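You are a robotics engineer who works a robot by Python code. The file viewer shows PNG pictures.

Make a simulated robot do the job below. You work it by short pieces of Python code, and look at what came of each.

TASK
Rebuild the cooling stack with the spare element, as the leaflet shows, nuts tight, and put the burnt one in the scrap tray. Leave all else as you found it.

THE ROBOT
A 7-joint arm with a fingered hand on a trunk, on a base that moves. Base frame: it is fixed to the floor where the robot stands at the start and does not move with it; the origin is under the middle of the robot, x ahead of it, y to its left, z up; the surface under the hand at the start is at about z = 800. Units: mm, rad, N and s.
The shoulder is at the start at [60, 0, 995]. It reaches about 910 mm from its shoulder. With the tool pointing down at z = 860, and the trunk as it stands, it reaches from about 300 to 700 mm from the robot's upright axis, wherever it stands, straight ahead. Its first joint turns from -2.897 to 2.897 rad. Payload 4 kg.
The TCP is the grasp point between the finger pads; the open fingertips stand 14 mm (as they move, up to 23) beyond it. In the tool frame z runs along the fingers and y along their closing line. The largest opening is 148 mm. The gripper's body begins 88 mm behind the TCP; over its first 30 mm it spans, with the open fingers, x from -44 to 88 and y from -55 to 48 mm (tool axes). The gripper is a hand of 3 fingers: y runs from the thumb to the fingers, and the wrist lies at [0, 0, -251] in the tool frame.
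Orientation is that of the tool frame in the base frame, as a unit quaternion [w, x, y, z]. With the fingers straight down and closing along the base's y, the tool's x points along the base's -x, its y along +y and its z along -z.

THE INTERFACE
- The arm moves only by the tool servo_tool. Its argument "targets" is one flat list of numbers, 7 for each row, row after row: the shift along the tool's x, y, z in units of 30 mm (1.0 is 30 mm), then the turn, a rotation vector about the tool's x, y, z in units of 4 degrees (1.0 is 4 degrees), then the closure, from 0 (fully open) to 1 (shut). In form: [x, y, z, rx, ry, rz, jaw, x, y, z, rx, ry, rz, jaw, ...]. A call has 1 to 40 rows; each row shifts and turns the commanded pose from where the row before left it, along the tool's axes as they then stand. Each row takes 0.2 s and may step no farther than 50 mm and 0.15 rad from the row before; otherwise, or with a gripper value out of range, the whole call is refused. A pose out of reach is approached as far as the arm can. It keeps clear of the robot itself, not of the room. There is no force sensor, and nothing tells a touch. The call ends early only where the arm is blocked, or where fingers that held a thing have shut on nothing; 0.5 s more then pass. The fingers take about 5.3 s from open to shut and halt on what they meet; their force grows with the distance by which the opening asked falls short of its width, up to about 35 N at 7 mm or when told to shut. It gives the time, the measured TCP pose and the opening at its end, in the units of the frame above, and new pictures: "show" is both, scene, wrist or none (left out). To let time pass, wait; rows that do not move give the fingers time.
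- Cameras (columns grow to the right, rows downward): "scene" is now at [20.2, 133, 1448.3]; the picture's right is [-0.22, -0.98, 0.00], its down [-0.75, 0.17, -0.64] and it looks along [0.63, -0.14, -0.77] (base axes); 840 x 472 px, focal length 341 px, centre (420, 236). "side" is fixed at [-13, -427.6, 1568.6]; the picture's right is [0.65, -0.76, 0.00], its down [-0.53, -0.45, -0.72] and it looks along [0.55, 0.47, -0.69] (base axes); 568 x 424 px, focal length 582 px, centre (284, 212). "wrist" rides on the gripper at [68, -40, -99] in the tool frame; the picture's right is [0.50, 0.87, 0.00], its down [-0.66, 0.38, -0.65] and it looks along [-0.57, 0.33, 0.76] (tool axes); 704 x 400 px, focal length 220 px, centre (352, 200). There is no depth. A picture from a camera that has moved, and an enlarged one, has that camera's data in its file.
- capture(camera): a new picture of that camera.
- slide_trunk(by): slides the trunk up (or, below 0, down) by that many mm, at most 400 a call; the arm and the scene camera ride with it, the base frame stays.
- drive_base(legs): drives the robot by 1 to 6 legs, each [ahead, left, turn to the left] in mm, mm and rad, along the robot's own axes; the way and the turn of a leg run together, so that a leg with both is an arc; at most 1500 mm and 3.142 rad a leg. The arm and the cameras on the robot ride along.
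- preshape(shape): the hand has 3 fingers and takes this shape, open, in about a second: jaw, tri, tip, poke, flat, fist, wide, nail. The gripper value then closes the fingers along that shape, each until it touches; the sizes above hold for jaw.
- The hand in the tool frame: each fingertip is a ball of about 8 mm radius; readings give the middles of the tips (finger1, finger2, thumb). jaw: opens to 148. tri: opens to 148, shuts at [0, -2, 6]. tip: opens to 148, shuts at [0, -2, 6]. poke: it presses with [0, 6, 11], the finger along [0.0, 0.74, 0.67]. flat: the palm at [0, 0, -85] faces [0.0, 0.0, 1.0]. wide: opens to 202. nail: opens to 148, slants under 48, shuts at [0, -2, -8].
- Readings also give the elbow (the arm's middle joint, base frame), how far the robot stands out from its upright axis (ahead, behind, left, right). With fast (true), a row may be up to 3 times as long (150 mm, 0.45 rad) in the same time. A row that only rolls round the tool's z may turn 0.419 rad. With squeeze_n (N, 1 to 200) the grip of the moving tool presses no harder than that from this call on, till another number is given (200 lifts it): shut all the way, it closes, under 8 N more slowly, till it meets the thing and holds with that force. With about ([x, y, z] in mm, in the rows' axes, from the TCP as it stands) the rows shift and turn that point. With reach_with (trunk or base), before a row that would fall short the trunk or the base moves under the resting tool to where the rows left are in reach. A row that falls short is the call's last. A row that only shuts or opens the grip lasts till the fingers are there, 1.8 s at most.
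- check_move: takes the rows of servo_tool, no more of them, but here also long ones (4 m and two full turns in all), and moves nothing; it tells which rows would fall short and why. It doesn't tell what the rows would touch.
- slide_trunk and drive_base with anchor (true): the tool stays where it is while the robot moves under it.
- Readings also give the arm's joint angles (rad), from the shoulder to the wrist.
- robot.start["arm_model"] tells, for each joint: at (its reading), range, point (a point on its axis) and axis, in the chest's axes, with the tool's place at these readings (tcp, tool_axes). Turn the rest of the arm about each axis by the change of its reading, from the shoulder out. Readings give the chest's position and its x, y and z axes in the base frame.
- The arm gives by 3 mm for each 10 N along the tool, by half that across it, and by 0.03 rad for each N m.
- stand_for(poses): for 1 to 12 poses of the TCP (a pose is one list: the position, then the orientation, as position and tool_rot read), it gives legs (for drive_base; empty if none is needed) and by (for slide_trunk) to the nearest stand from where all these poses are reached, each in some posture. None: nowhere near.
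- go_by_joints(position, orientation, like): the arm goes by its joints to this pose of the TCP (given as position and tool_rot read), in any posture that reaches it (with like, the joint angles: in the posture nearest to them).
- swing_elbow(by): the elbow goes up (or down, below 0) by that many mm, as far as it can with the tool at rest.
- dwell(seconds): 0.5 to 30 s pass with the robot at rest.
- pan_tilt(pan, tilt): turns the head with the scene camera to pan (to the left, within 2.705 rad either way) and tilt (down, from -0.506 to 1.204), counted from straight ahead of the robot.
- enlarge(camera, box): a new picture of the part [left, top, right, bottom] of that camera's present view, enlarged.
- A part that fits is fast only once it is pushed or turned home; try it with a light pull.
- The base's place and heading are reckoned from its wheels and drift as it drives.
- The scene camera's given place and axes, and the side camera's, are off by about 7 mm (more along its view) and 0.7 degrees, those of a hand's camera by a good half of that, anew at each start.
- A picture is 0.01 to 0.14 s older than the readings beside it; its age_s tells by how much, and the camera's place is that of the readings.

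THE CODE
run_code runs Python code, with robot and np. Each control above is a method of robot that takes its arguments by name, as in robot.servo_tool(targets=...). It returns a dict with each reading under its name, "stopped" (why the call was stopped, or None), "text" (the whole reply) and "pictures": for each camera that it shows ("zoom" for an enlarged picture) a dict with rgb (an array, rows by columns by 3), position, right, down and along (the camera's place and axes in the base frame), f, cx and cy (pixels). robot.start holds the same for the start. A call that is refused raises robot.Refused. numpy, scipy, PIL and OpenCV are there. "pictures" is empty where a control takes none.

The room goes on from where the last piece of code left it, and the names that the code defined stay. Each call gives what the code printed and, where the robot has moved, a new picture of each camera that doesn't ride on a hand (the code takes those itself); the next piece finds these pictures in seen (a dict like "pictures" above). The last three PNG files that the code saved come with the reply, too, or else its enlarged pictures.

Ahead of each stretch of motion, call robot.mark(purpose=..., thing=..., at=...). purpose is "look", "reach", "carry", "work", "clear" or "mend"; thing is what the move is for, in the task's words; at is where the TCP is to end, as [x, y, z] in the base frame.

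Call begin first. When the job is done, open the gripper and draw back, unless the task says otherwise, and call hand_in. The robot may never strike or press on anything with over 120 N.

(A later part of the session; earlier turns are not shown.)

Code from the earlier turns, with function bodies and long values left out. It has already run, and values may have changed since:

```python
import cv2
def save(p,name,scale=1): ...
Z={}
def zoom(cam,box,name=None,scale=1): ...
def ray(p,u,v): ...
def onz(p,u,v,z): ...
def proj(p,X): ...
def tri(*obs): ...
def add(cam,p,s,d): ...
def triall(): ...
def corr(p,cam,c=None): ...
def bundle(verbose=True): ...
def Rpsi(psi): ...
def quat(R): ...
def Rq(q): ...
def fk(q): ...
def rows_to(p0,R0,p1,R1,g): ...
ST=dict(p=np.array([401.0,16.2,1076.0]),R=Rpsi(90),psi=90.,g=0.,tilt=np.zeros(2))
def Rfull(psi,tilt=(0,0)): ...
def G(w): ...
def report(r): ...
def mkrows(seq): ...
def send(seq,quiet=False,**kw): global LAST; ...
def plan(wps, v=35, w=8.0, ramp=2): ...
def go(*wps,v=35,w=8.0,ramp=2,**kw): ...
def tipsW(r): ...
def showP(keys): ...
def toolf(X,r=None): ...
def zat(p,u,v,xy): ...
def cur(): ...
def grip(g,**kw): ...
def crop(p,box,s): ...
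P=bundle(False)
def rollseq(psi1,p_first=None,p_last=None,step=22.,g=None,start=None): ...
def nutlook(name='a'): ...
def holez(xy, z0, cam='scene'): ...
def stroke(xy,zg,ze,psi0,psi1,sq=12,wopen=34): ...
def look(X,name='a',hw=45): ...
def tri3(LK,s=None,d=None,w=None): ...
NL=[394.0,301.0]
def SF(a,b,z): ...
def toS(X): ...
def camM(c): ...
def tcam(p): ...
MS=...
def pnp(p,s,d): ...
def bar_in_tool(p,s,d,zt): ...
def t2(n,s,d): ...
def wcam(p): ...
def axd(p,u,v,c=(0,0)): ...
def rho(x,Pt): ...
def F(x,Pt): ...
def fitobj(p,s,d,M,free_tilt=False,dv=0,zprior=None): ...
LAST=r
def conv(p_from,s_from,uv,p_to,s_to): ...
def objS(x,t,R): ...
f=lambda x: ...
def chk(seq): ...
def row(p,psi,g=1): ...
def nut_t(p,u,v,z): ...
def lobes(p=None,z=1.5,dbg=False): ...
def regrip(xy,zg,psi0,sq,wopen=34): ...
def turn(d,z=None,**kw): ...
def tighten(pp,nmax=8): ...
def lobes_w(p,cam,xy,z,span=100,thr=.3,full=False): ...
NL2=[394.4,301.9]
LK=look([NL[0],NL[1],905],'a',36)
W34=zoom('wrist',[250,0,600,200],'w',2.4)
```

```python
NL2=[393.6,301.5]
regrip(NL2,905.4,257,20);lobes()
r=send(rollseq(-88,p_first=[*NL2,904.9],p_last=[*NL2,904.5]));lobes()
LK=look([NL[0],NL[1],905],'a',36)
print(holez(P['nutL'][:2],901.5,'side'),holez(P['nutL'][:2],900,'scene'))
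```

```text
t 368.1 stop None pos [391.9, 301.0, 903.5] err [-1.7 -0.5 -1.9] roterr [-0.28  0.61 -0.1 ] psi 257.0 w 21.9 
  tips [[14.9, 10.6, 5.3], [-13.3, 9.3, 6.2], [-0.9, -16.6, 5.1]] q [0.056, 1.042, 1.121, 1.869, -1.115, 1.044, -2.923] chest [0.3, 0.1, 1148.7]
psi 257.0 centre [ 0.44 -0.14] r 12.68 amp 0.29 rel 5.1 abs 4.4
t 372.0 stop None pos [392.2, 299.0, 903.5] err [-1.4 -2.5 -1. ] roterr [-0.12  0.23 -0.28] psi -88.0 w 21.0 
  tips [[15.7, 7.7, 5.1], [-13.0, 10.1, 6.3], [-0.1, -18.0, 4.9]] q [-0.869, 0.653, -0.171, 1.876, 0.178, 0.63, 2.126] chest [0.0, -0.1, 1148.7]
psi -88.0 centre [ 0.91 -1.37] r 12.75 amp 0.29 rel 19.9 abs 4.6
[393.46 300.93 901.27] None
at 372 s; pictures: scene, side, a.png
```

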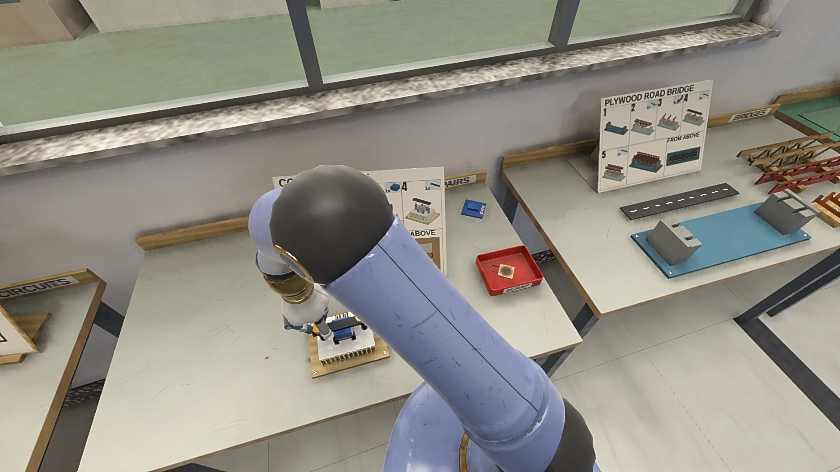

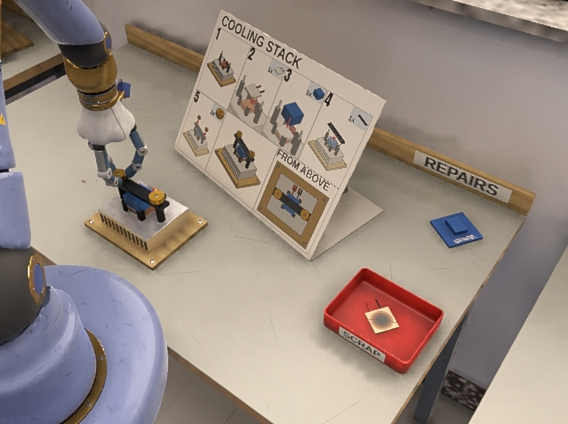

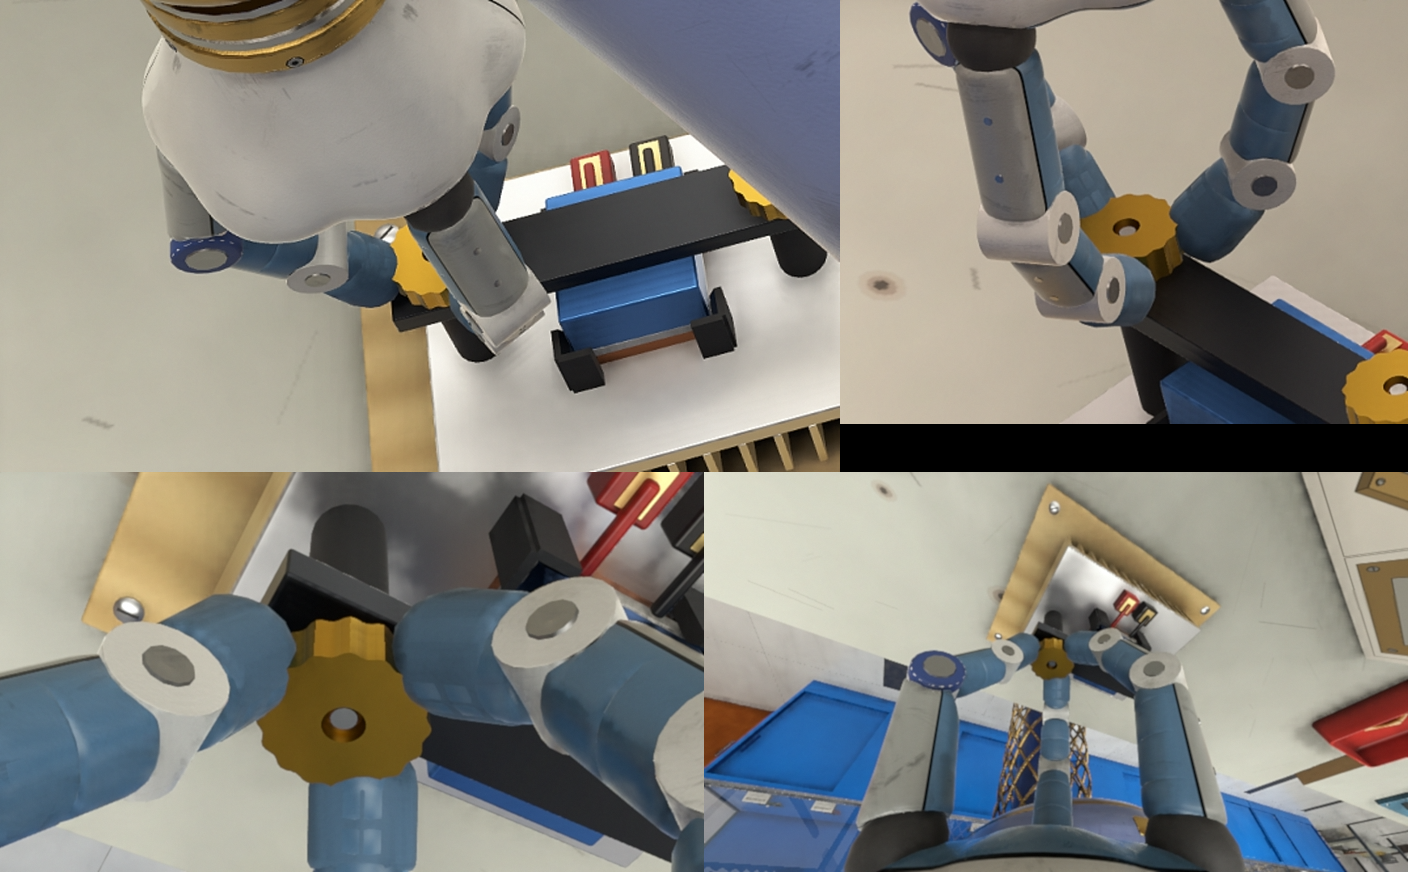

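```python
pp=19.9;tot=0
for k in range(6):
    s=cur();S=[]
    for i in range(2):
        s=s.copy();s[3]-=6
        if k==0:s[:2]+=[.2,.4]
        S.append(s)
    r=send(S,squeeze_n=27,quiet=True);p1=lobes();lag=(pp-p1+6)%22.5-6;pp=p1;tot+=12-lag
    print('  lag',round(lag,1),'turned',round(tot,1),r['fingertips'],r['grip_width'],r['stopped'])
    if r['stopped'] or lag>7: break
LK=look([NL[0],NL[1],905],'a',36)
print(holez(P['nutL'][:2],901.5,'side'),holez(P['nutL'][:2],900,'scene'))
```

```text
psi -100.0 centre [ 0.57 -1.06] r 12.66 amp 0.32 rel 19.5 abs 15.5
  lag 0.4 turned 11.6 [[16.2, 8.5, 5.5], [-12.6, 9.5, 4.5], [-0.4, -16.7, 5.3]] 21.4 None
psi -112.0 centre [ 0.83 -1.11] r 12.65 amp 0.3 rel 17.3 abs 5.7
  lag 2.2 turned 21.4 [[16.2, 8.5, 5.5], [-12.0, 9.7, 5.3], [-0.4, -16.7, 5.3]] 21.4 None
psi -124.0 centre [ 1.2  -1.24] r 12.64 amp 0.3 rel 15.1 abs 18.4
  lag 2.2 turned 31.2 [[16.2, 8.5, 5.5], [-12.0, 9.7, 5.3], [-0.4, -16.7, 5.3]] 21.4 None
psi -136.0 centre [ 1.59 -1.66] r 12.64 amp 0.33 rel 11.1 abs 10.4
  lag 4.0 turned 39.2 [[16.2, 8.0, 4.4], [-10.7, 9.9, 4.9], [0.2, -18.4, 4.9]] 21.4 None
psi -148.0 centre [ 2.37 -1.88] r 12.73 amp 0.33 rel 5.5 abs 4.0
  lag 5.6 turned 45.6 [[16.6, 7.1, 4.6], [-9.7, 11.2, 5.4], [0.2, -18.4, 4.9]] 21.3 None
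psi -160.0 centre [ 0.45 -0.04] r 8.42 amp 0.03 rel 0.4 abs 19.6
  lag 5.1 turned 52.5 [[9.6, 11.8, 4.2], [-8.3, -15.5, -4.3], [0.1, -10.0, 1.4]] 19.2 None
None None
at 377 s; pictures: scene, side, a.png
```

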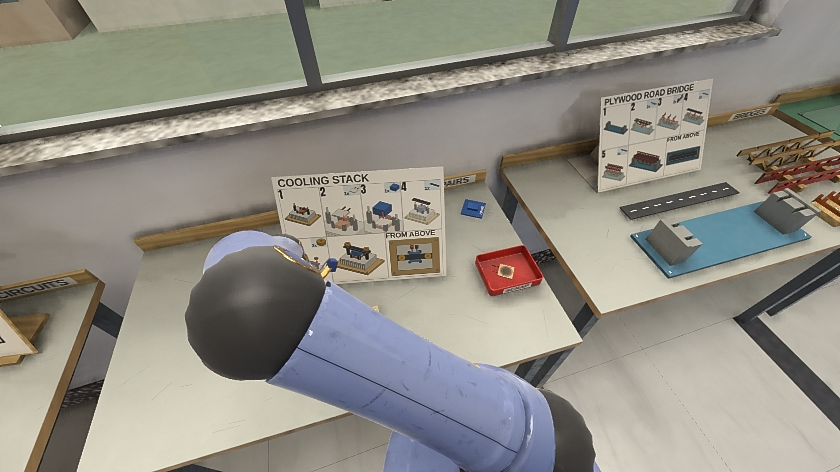

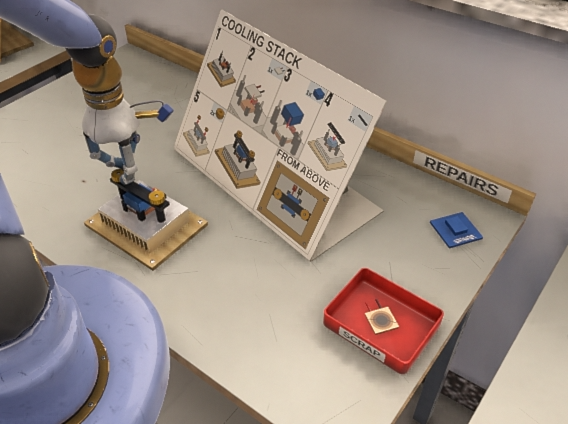

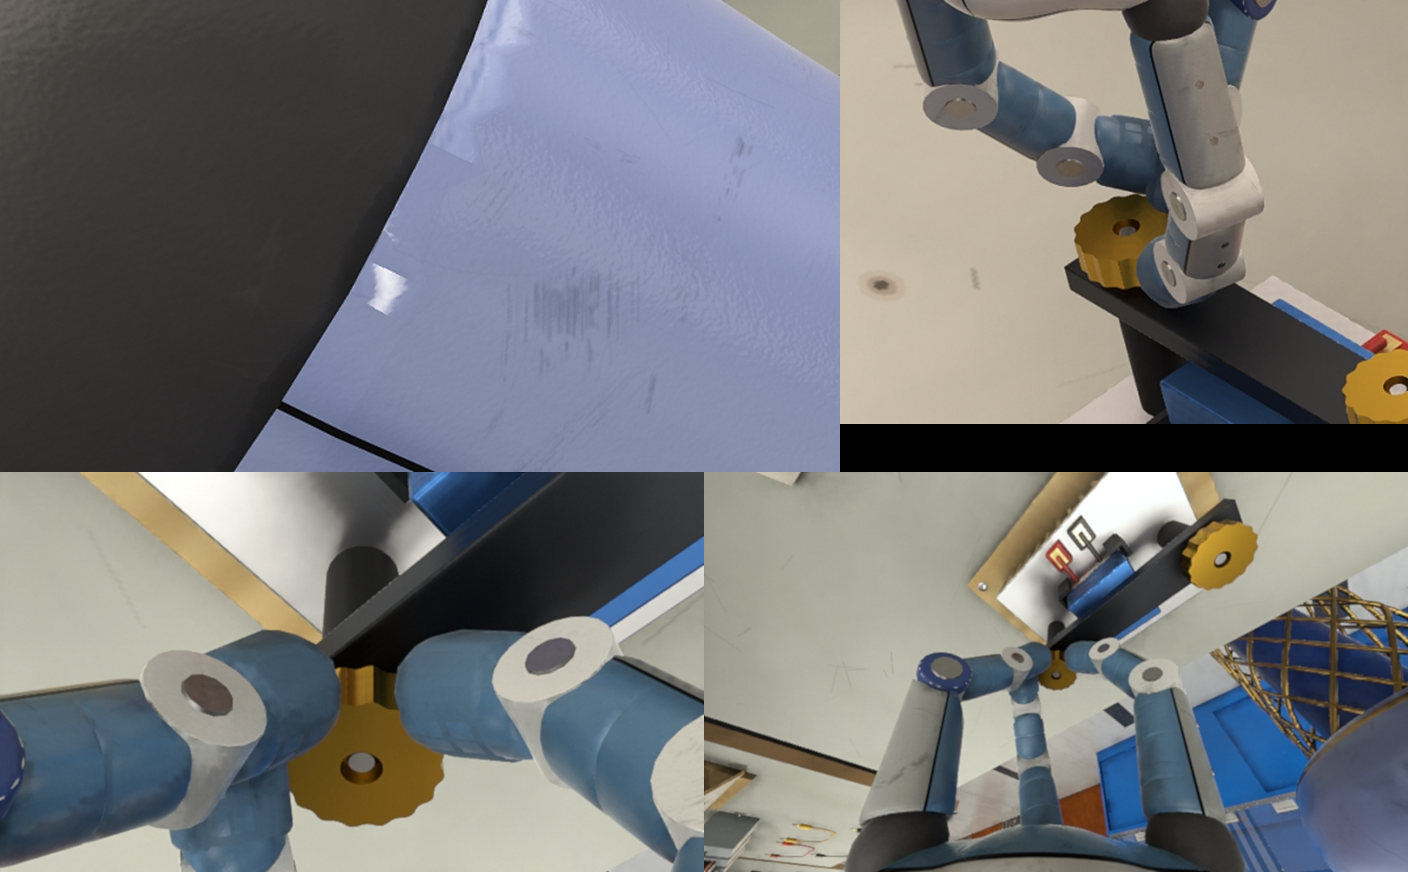

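```python
print(LAST['text']);print(ST['p'])
W35=robot.capture(camera='wrist')['pictures']['wrist'];save(W35,'w.png',2.4)
```

```text
time_s: 377.4
position: [401.4, 296.9, 903.0]
tool_rot: [-0.002, 0.817, -0.576, 0.0]
grip_width: 19.2
shape: jaw
fingertips: [[9.6, 11.8, 4.2], [-8.3, -15.5, -4.3], [0.1, -10.0, 1.4]]
joint angles: [-1.244, 0.77, -0.681, 1.869, 0.695, 0.754, 2.969]
elbow: [166.3, 232.9, 1365.7]
joints allow a turn about the tool's z of: [0.349, -6.283]
trunk travel left (down, up): [-583.0, 7.0]
robot x, y, heading: [-1.9, -1.3, -0.001]
stands out: [485.0, 286.0, 349.0, 262.0]
chest position: [2.0, -0.8, 1147.7]
chest axes: [[1.0, -0.0037, -0.0018], [0.0037, 1.0, 0.0014], [0.0018, -0.0014, 1.0]]
head pan, tilt: [-0.222, 0.874]
[394.  302.3 904.5]
at 377 s; pictures: w.png
```

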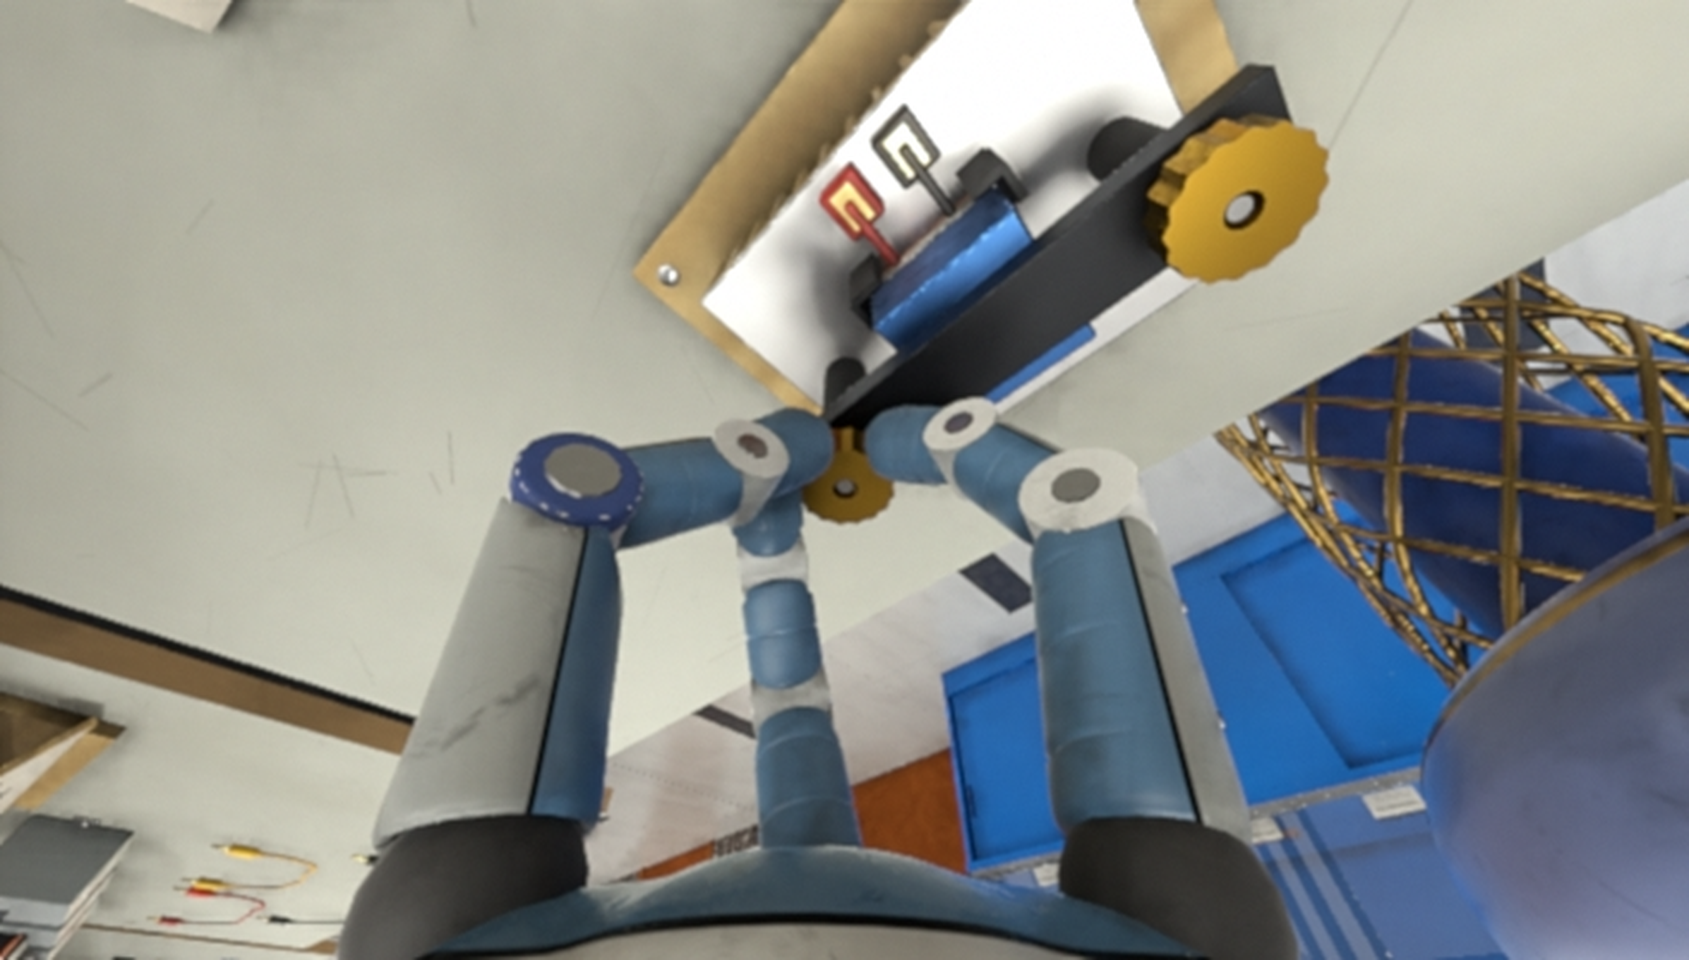

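```python
robot.mark(purpose='mend',thing='left nut',at=[396.,300.,932.])
S=plan([dict(p=[405,294,905.5],v=4),dict(p=[407,293,918],v=5),dict(p=[403,296,930],g=G(15),v=6),dict(p=[396,300,932],psi=-125,g=G(36))],v=8)
r=send(S,squeeze_n=8)
W36=robot.capture(camera='wrist')['pictures']['wrist'];save(W36,'w.png',2.4)
LK=look([NL[0],NL[1],905],'a',36)
```

```text
t 382.6 stop None pos [395.8, 300.9, 930.4] err [-0.2  0.9 -1.6] roterr [-0.26  0.32  0.09] psi -125.0 w 36.5 
  tips [[21.6, 12.6, 6.2], [-22.0, 13.3, 5.4], [0.5, -25.8, 6.0]] q [-1.264, 0.71, -0.696, 1.862, 0.621, 0.805, 2.416] chest [-0.4, 1.2, 1149.3]
at 383 s; pictures: scene, side, w.png, a.png
```

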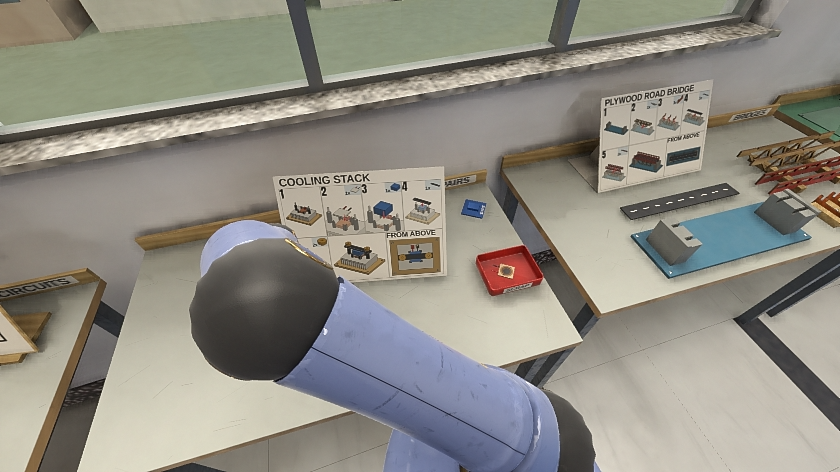

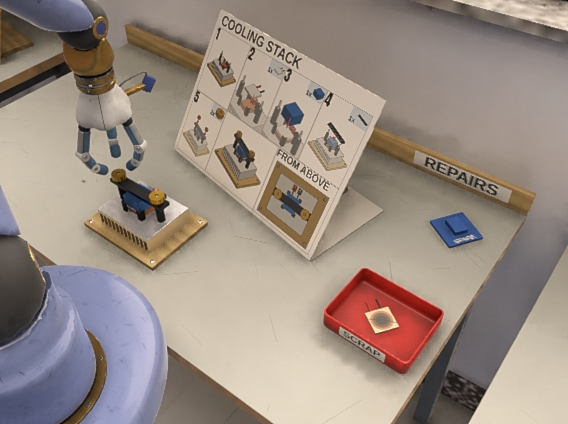

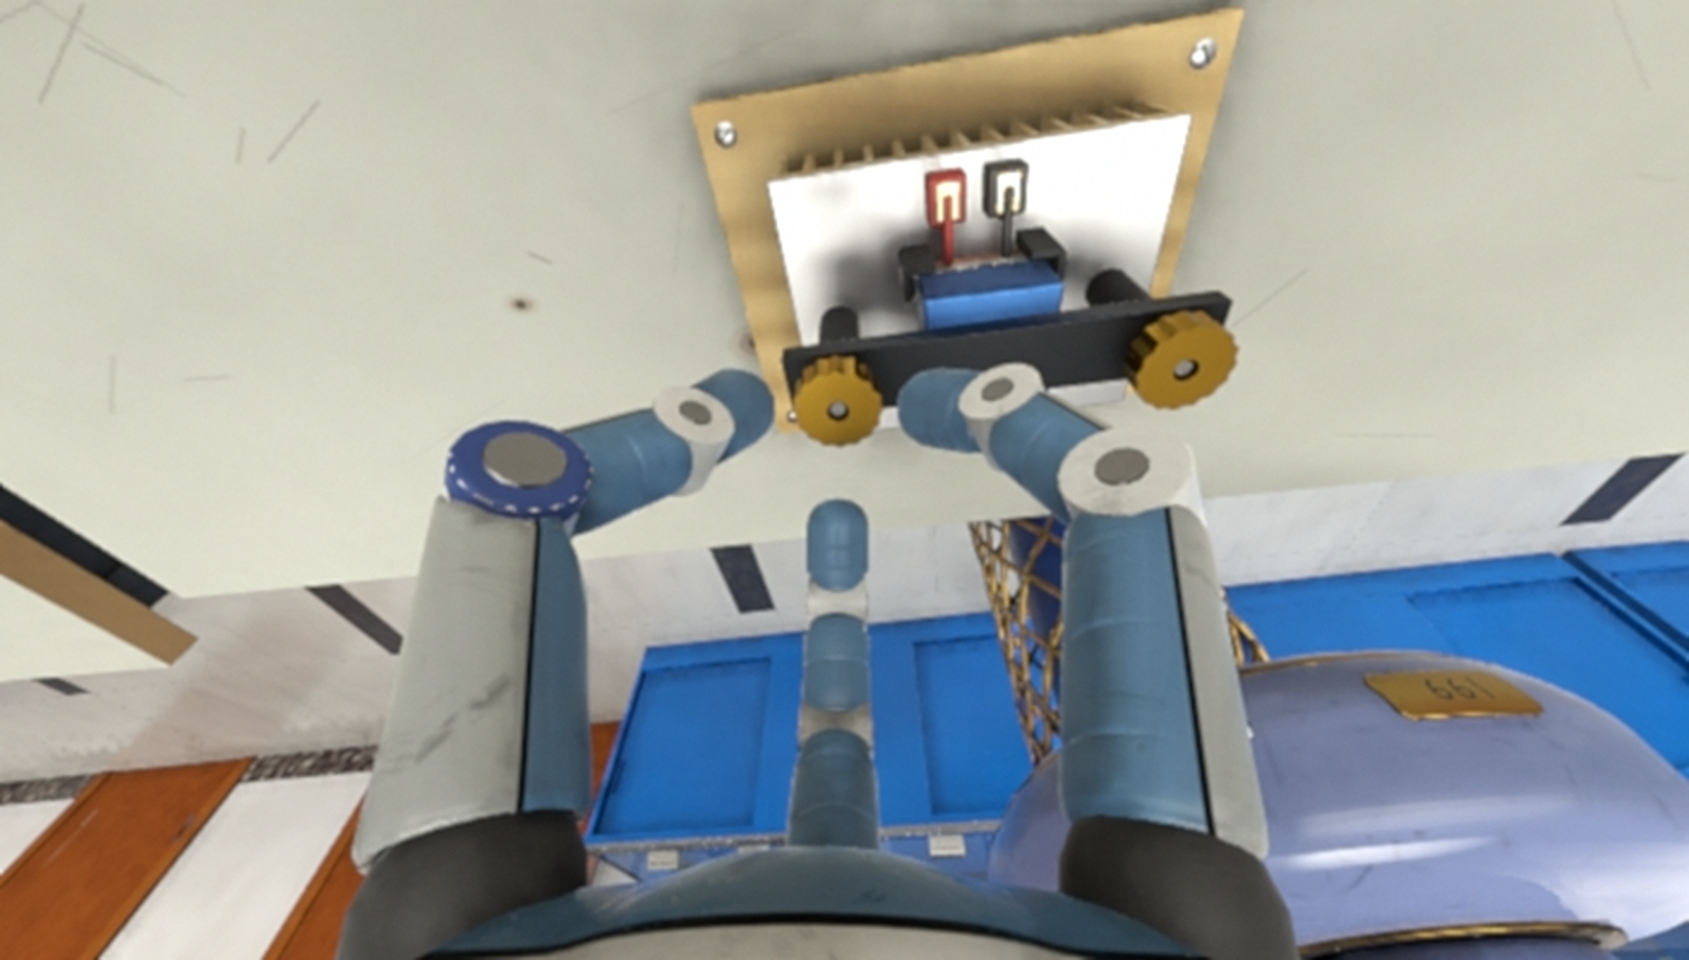

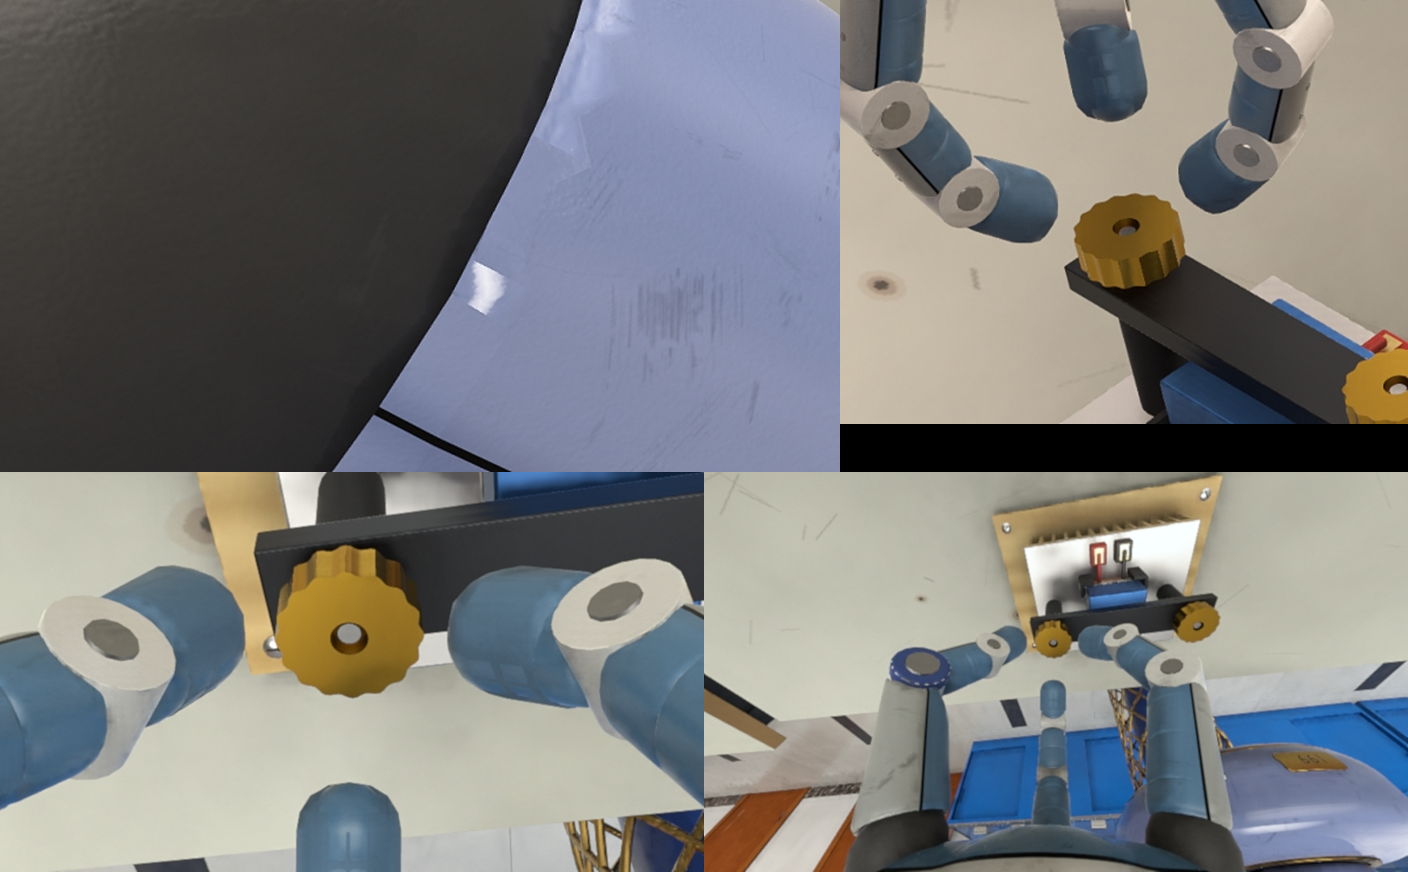

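```python
DN=[zoom('side',[71,162,221,274]) for i in range(3)];print(DN[0]['f'],DN[0]['cx'],DN[0]['cy'])
for nm in('nutL','nutR'):
    print(nm,'start');lobes_w(Z['d1'],'side',P[nm][:2],901.3,88)
    print('now')
    for d_ in DN: lobes_w(d_,'side',P[nm][:2],901.3,88)
D=zoom('side',[95,155,185,225]);print('close')
for nm in('nutL','nutR'): lobes_w(D,'side',P[nm][:2],901.3,88)
lobes(LK[2],z=29)
a=crop(Z['d1'],(120,10,400,220),4);b=crop(DN[0],(120,10,400,220),4)
save(np.hstack([a,b]),'m.png')
# sub-pixel shift of each nut and of fixed parts
def shift(box):
    A=cv2.cvtColor(Z['d1']['rgb'],cv2.COLOR_RGB2GRAY).astype(np.float32);B=cv2.cvtColor(DN[0]['rgb'],cv2.COLOR_RGB2GRAY).astype(np.float32)
    x0,y0,x1,y1=box;Wm=np.array([[1,0,x0],[0,1,y0]],np.float32)
    cc,Wm=cv2.findTransformECC(A[y0:y1,x0:x1],B,Wm,cv2.MOTION_TRANSLATION,(3,200,1e-6),None,1);return round(cc,3),(Wm[:,2]-[x0,y0]).round(2)
cd=corr(Z['d1'],'side')
for nm,X in(('L',P['nutL']-[0,0,4]),('R',P['nutR']-[0,0,4]),('scFR',SF(*MS['scFR'])),('hsFL',SF(*MS['hsFL']))):
    u,v=proj(cd,X).astype(int);print(nm,shift((u-33,v-30,u+33,v+30)))
print('px per mm of height',proj(cd,P['nutL'])-proj(cd,P['nutL']+[0,0,1]))
```

```text
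2205.0 806.4 189.3
nutL start
side centre [393.49 300.83] r 12.5 amp 0.28 phase 3.1
now
side centre [393.44 300.76] r 12.41 amp 0.3 phase 20.1
side centre [393.44 300.77] r 12.41 amp 0.3 phase 20.2
side centre [393.43 300.76] r 12.42 amp 0.3 phase 20.1
nutR start
side centre [398.47 204.64] r 13.06 amp 0.22 phase 2.9
now
side centre [398.81 205.1 ] r 12.75 amp 0.17 phase 3.1
side centre [398.79 205.08] r 12.77 amp 0.19 phase 3.2
side centre [398.79 205.07] r 12.75 amp 0.18 phase 3.1
close
side centre [393.49 300.88] r 12.54 amp 0.33 phase 20.2
side centre [398.79 204.92] r 12.81 amp 0.26 phase 3.1
psi -125.0 centre [-1.59  0.47] r 12.64 amp 0.35 rel 12.0 abs 20.5
L (0.905, array([-0.15,  0.12]))
R (0.986, array([0.1 , 0.01]))
scFR (0.997, array([ 0.04, -0.03]))
hsFL (0.994, array([-0.01,  0.02]))
px per mm of height [0.422 1.635]
at 383 s; pictures: none, as the robot has not moved
```

```python
MS['nL']=(0,48.15,901.3)
c,t,R=pnp(W36,2.4,dict(hsBL=(768,183),hsBR=(1190,115),scBL=(725,134),scBR=(1203,53),bBL=(692,106),bBR=(1243,9),nR=(1186,369),nL=(839,410)))
dl=ST['p']-t;print(dl)
q=SF(0,48.15,902.9)+dl;print(q)
robot.mark(purpose='mend',thing='left nut',at=[float(x) for x in q])
go(dict(p=q+[0,0,14],psi=-100),dict(p=q,psi=-80),v=6)
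LK=look([NL[0],NL[1],905],'a',36);lobes(LK[2])
```

```text
pnp res 0.8 TCP(S) [  1.4  47.7 930.3] cmd(S) [  2.2  47.1 932. ] roterr [-0.14  0.36  0.06]
[ 0.869 -0.545  1.663]
[394.607 300.337 904.563]
t 384.7 stop None pos [392.6, 300.8, 902.8] err [-2.   0.5 -1.8] roterr [-0.03  0.34 -0.13] psi -80.0 w 36.5 
  tips [[21.6, 12.6, 6.2], [-22.0, 13.3, 5.4], [0.5, -25.8, 6.0]] q [-1.1, 0.7, -0.471, 1.874, 0.483, 0.686, 1.738] chest [-0.4, 1.3, 1149.3]
psi -80.0 centre [ 0.34 -0.77] r 12.63 amp 0.33 rel 12.9 abs 19.6
at 385 s; pictures: scene, side, a.png
```

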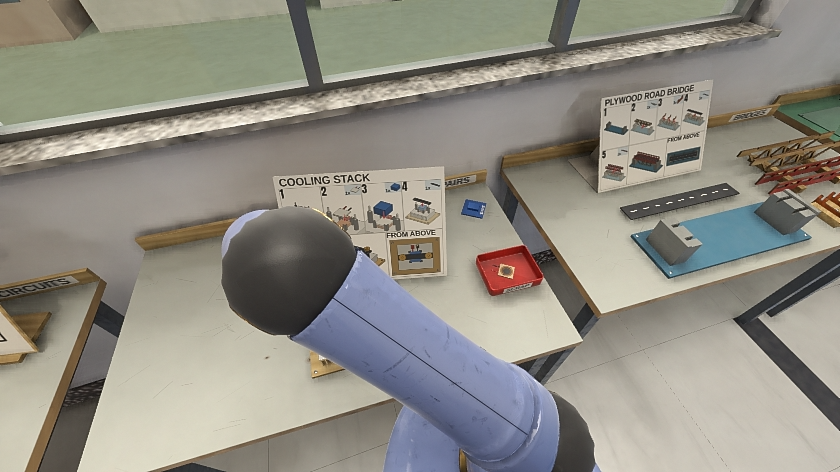

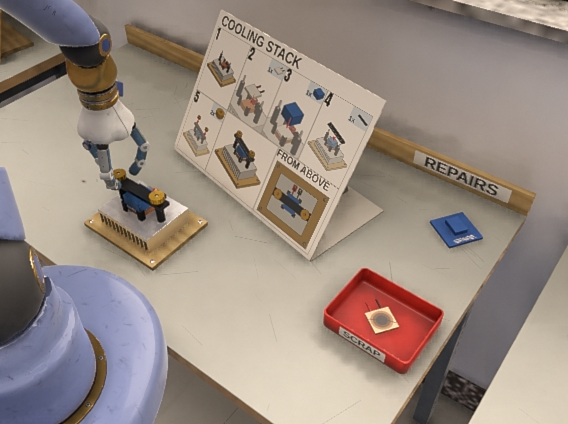

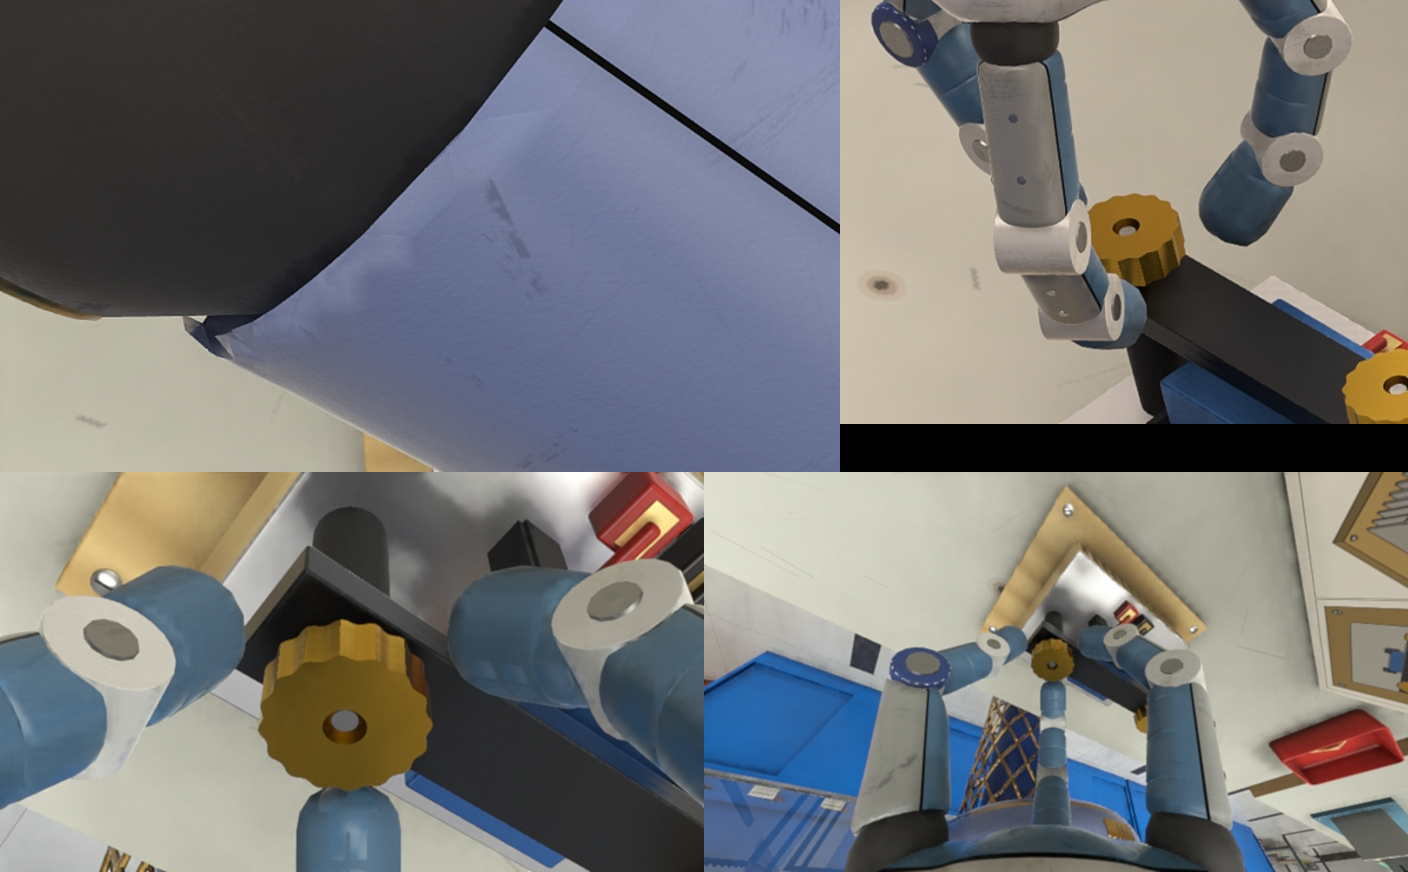

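```python
robot.mark(purpose='work',thing='left nut',at=[float(x) for x in ST['p']])
r=grip(1,squeeze_n=27);lobes()
s=cur();S=[]
for i in range(3):
    s=s.copy();s[3]-=4.5;s[1]+=.2;S.append(s)
r=send(S);lobes()
LK=look([NL[0],NL[1],905],'a',36);lobes_w(LK[1],'side',P['nutL'][:2],901.3,60)
```

```text
t 386.2 stop None pos [393.6, 300.9, 902.8] err [-1.   0.6 -1.8] roterr [-0.01  0.11 -0.36] psi -80.0 w 21.0 
  tips [[14.8, 7.8, 5.1], [-14.5, 9.0, 5.4], [0.5, -15.8, 4.5]] q [-1.1, 0.702, -0.471, 1.874, 0.485, 0.684, 1.74] chest [-0.1, 1.5, 1149.3]
psi -80.0 centre [-0.29 -0.09] r 12.81 amp 0.26 rel 12.5 abs 20.0
t 388.0 stop None pos [393.2, 300.7, 902.8] err [-1.4 -0.2 -1.8] roterr [0.12 0.23 0.52] psi -93.5 w 21.4 
  tips [[16.4, 4.8, 5.6], [-13.3, 10.8, 5.0], [0.5, -15.8, 4.5]] q [-1.136, 0.712, -0.52, 1.876, 0.538, 0.698, 1.92] chest [-0.1, 1.5, 1149.2]
psi -93.5 centre [ 0.17 -0.21] r 12.7 amp 0.29 rel 22.4 abs 19.1
side centre [394.77 300.11] r 11.62 amp 0.53 phase 1.4
at 388 s; pictures: scene, side, a.png
```

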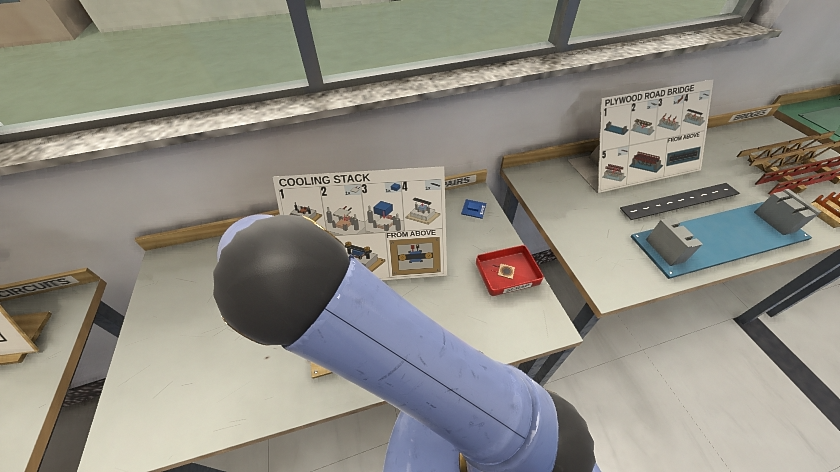

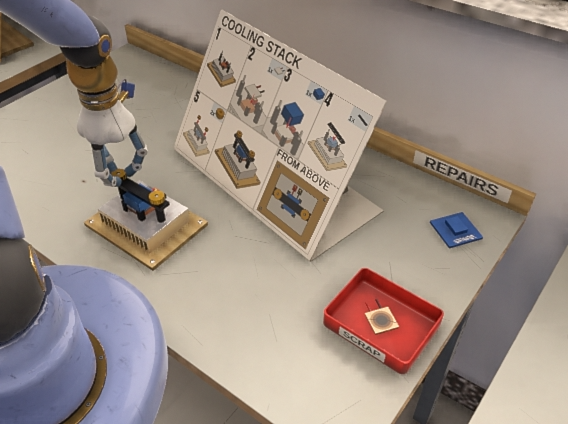

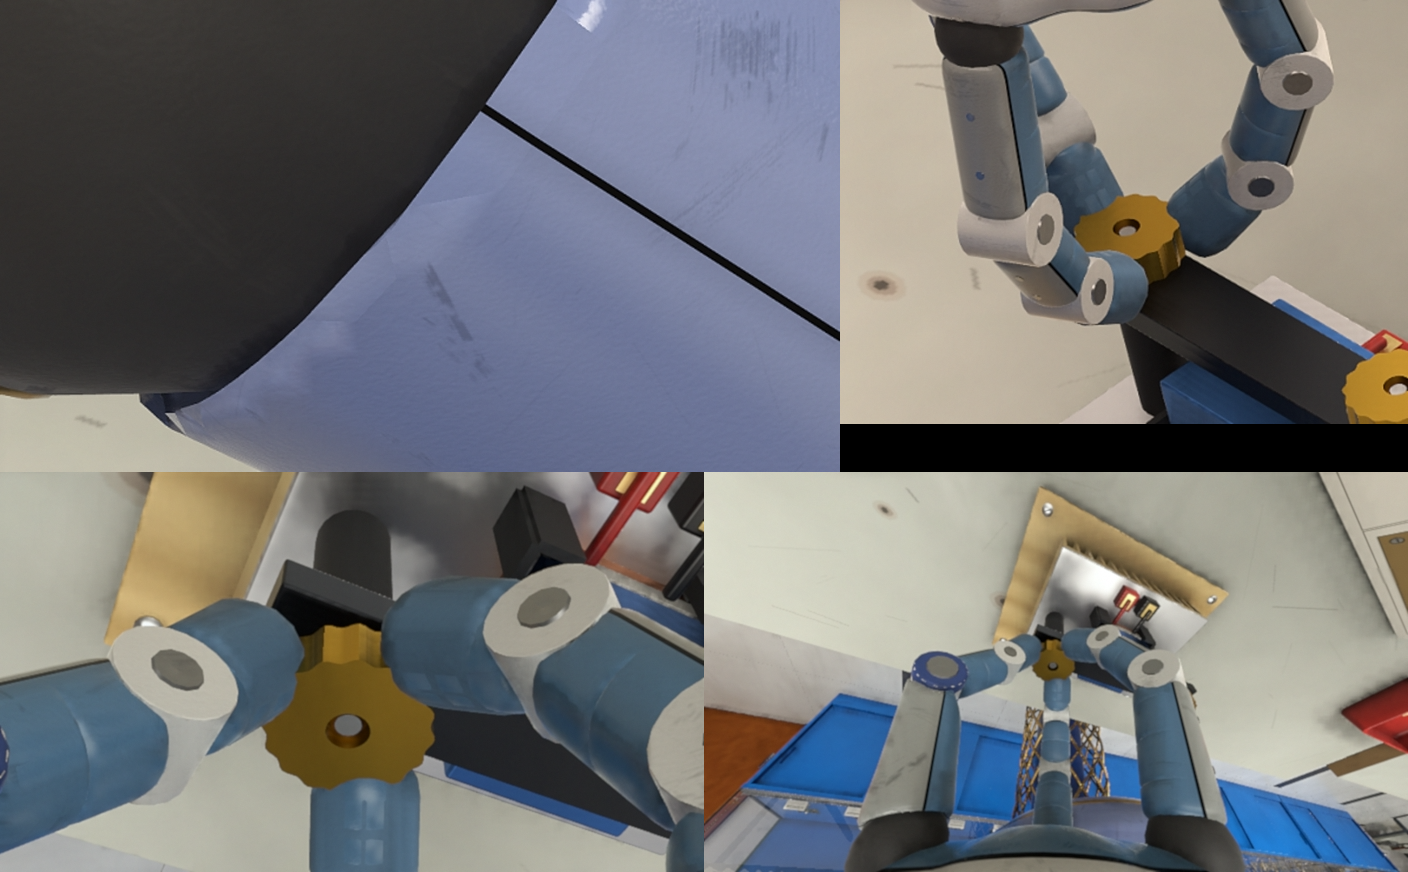

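```python
r=turn(-5);lobes()
LK=look([NL[0],NL[1],905],'a',36)
```

```text
t 388.9 stop None pos [392.2, 299.4, 902.3] err [-2.4 -1.5 -2.3] roterr [0.14 0.33 0.82] psi -98.5 w 21.4 
  tips [[11.0, 12.8, 3.8], [-12.2, 10.2, 3.5], [-0.2, -16.5, 4.5]] q [-1.148, 0.717, -0.538, 1.876, 0.557, 0.707, 1.984] chest [-0.5, 1.1, 1149.3]
psi -98.5 centre [ 0.91 -1.52] r 12.52 amp 0.37 rel 16.4 abs 20.1
at 389 s; pictures: scene, side, a.png
```

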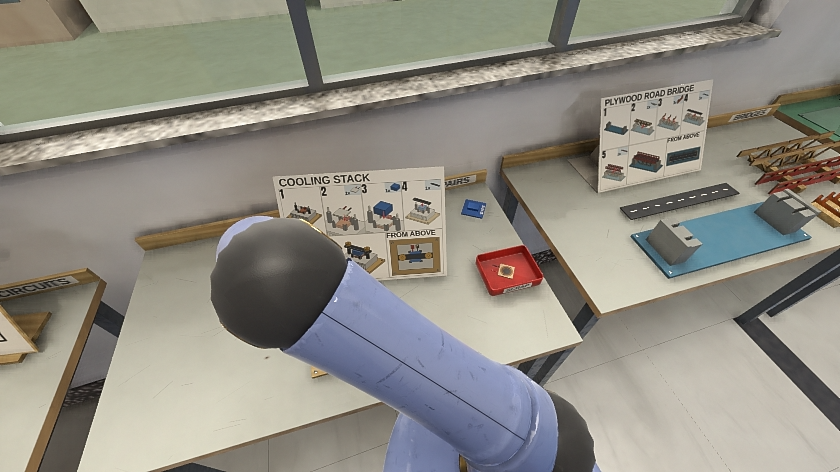

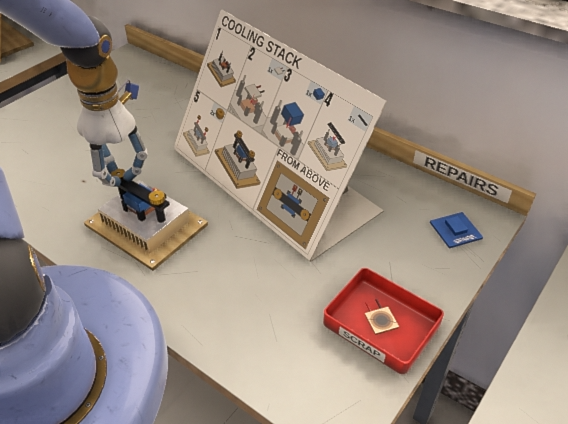

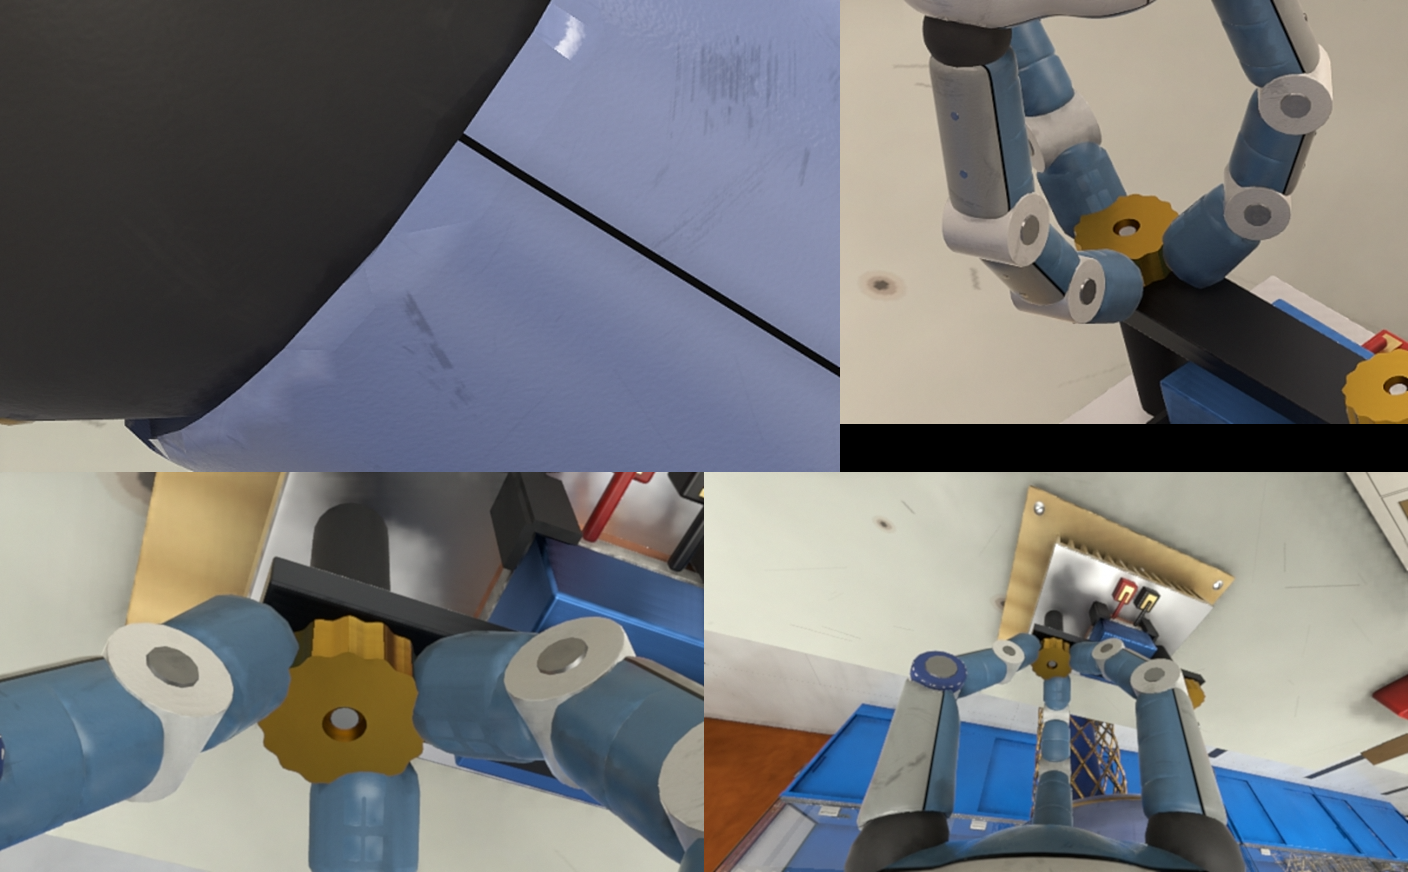

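```python
robot.mark(purpose='clear',thing='left nut',at=[370.,170.,1040.])
r=grip(G(42));assert not r['stopped']
p=ST['p']
go(dict(p=p+[0,0,36],v=10),dict(p=[385,265,1000],psi=-45,g=G(90)),dict(p=[370,170,1040],psi=20,g=0),v=22)
DF=zoom('side',[71,162,221,274],'d',2.4)
D=zoom('side',[95,155,185,225])
for nm in('nutL','nutR'): lobes_w(D,'side',P[nm][:2],901.3,88);print(holez(P[nm][:2],901.3,'side'))
a=robot.start['pictures']['side']['rgb'];b=robot.capture(camera='side')['pictures']['side']['rgb']
save(cv2.resize(np.hstack([a,b]),None,fx=1.5,fy=1.5,interpolation=cv2.INTER_CUBIC),'m.png')
WF=robot.capture(camera='wrist')['pictures']['wrist'];save(WF,'w.png',2.4)
```

```text
t 390.2 stop None pos [394.4, 300.6, 904.7] err [-0.2 -0.3  0.1] roterr [ 0.03  0.46 -0.1 ] psi -98.5 w 42.2 
  tips [[23.6, 15.5, 6.1], [-24.7, 15.8, 5.4], [-0.3, -29.0, 6.7]] q [-1.152, 0.717, -0.543, 1.871, 0.557, 0.714, 2.0] chest [-0.4, 1.2, 1149.3]
t 396.3 stop None pos [369.0, 171.0, 1038.7] err [-1.   1.  -1.3] roterr [0.1  0.35 0.11] psi 20.0 w 147.4 
  tips [[71.4, 40.7, 6.6], [-71.1, 41.2, 6.6], [0.5, -82.7, 5.8]] q [-0.817, 0.162, -0.342, 2.138, 0.079, 0.857, 0.075] chest [-0.4, 1.1, 1149.2]
side centre [394.63 297.57] r 11.23 amp 0.07 phase 6.5
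None
side centre [398.69 204.89] r 12.86 amp 0.26 phase 2.7
[398.77 204.64 901.42]
at 396 s; pictures: scene, side, d.png, m.png, w.png
```

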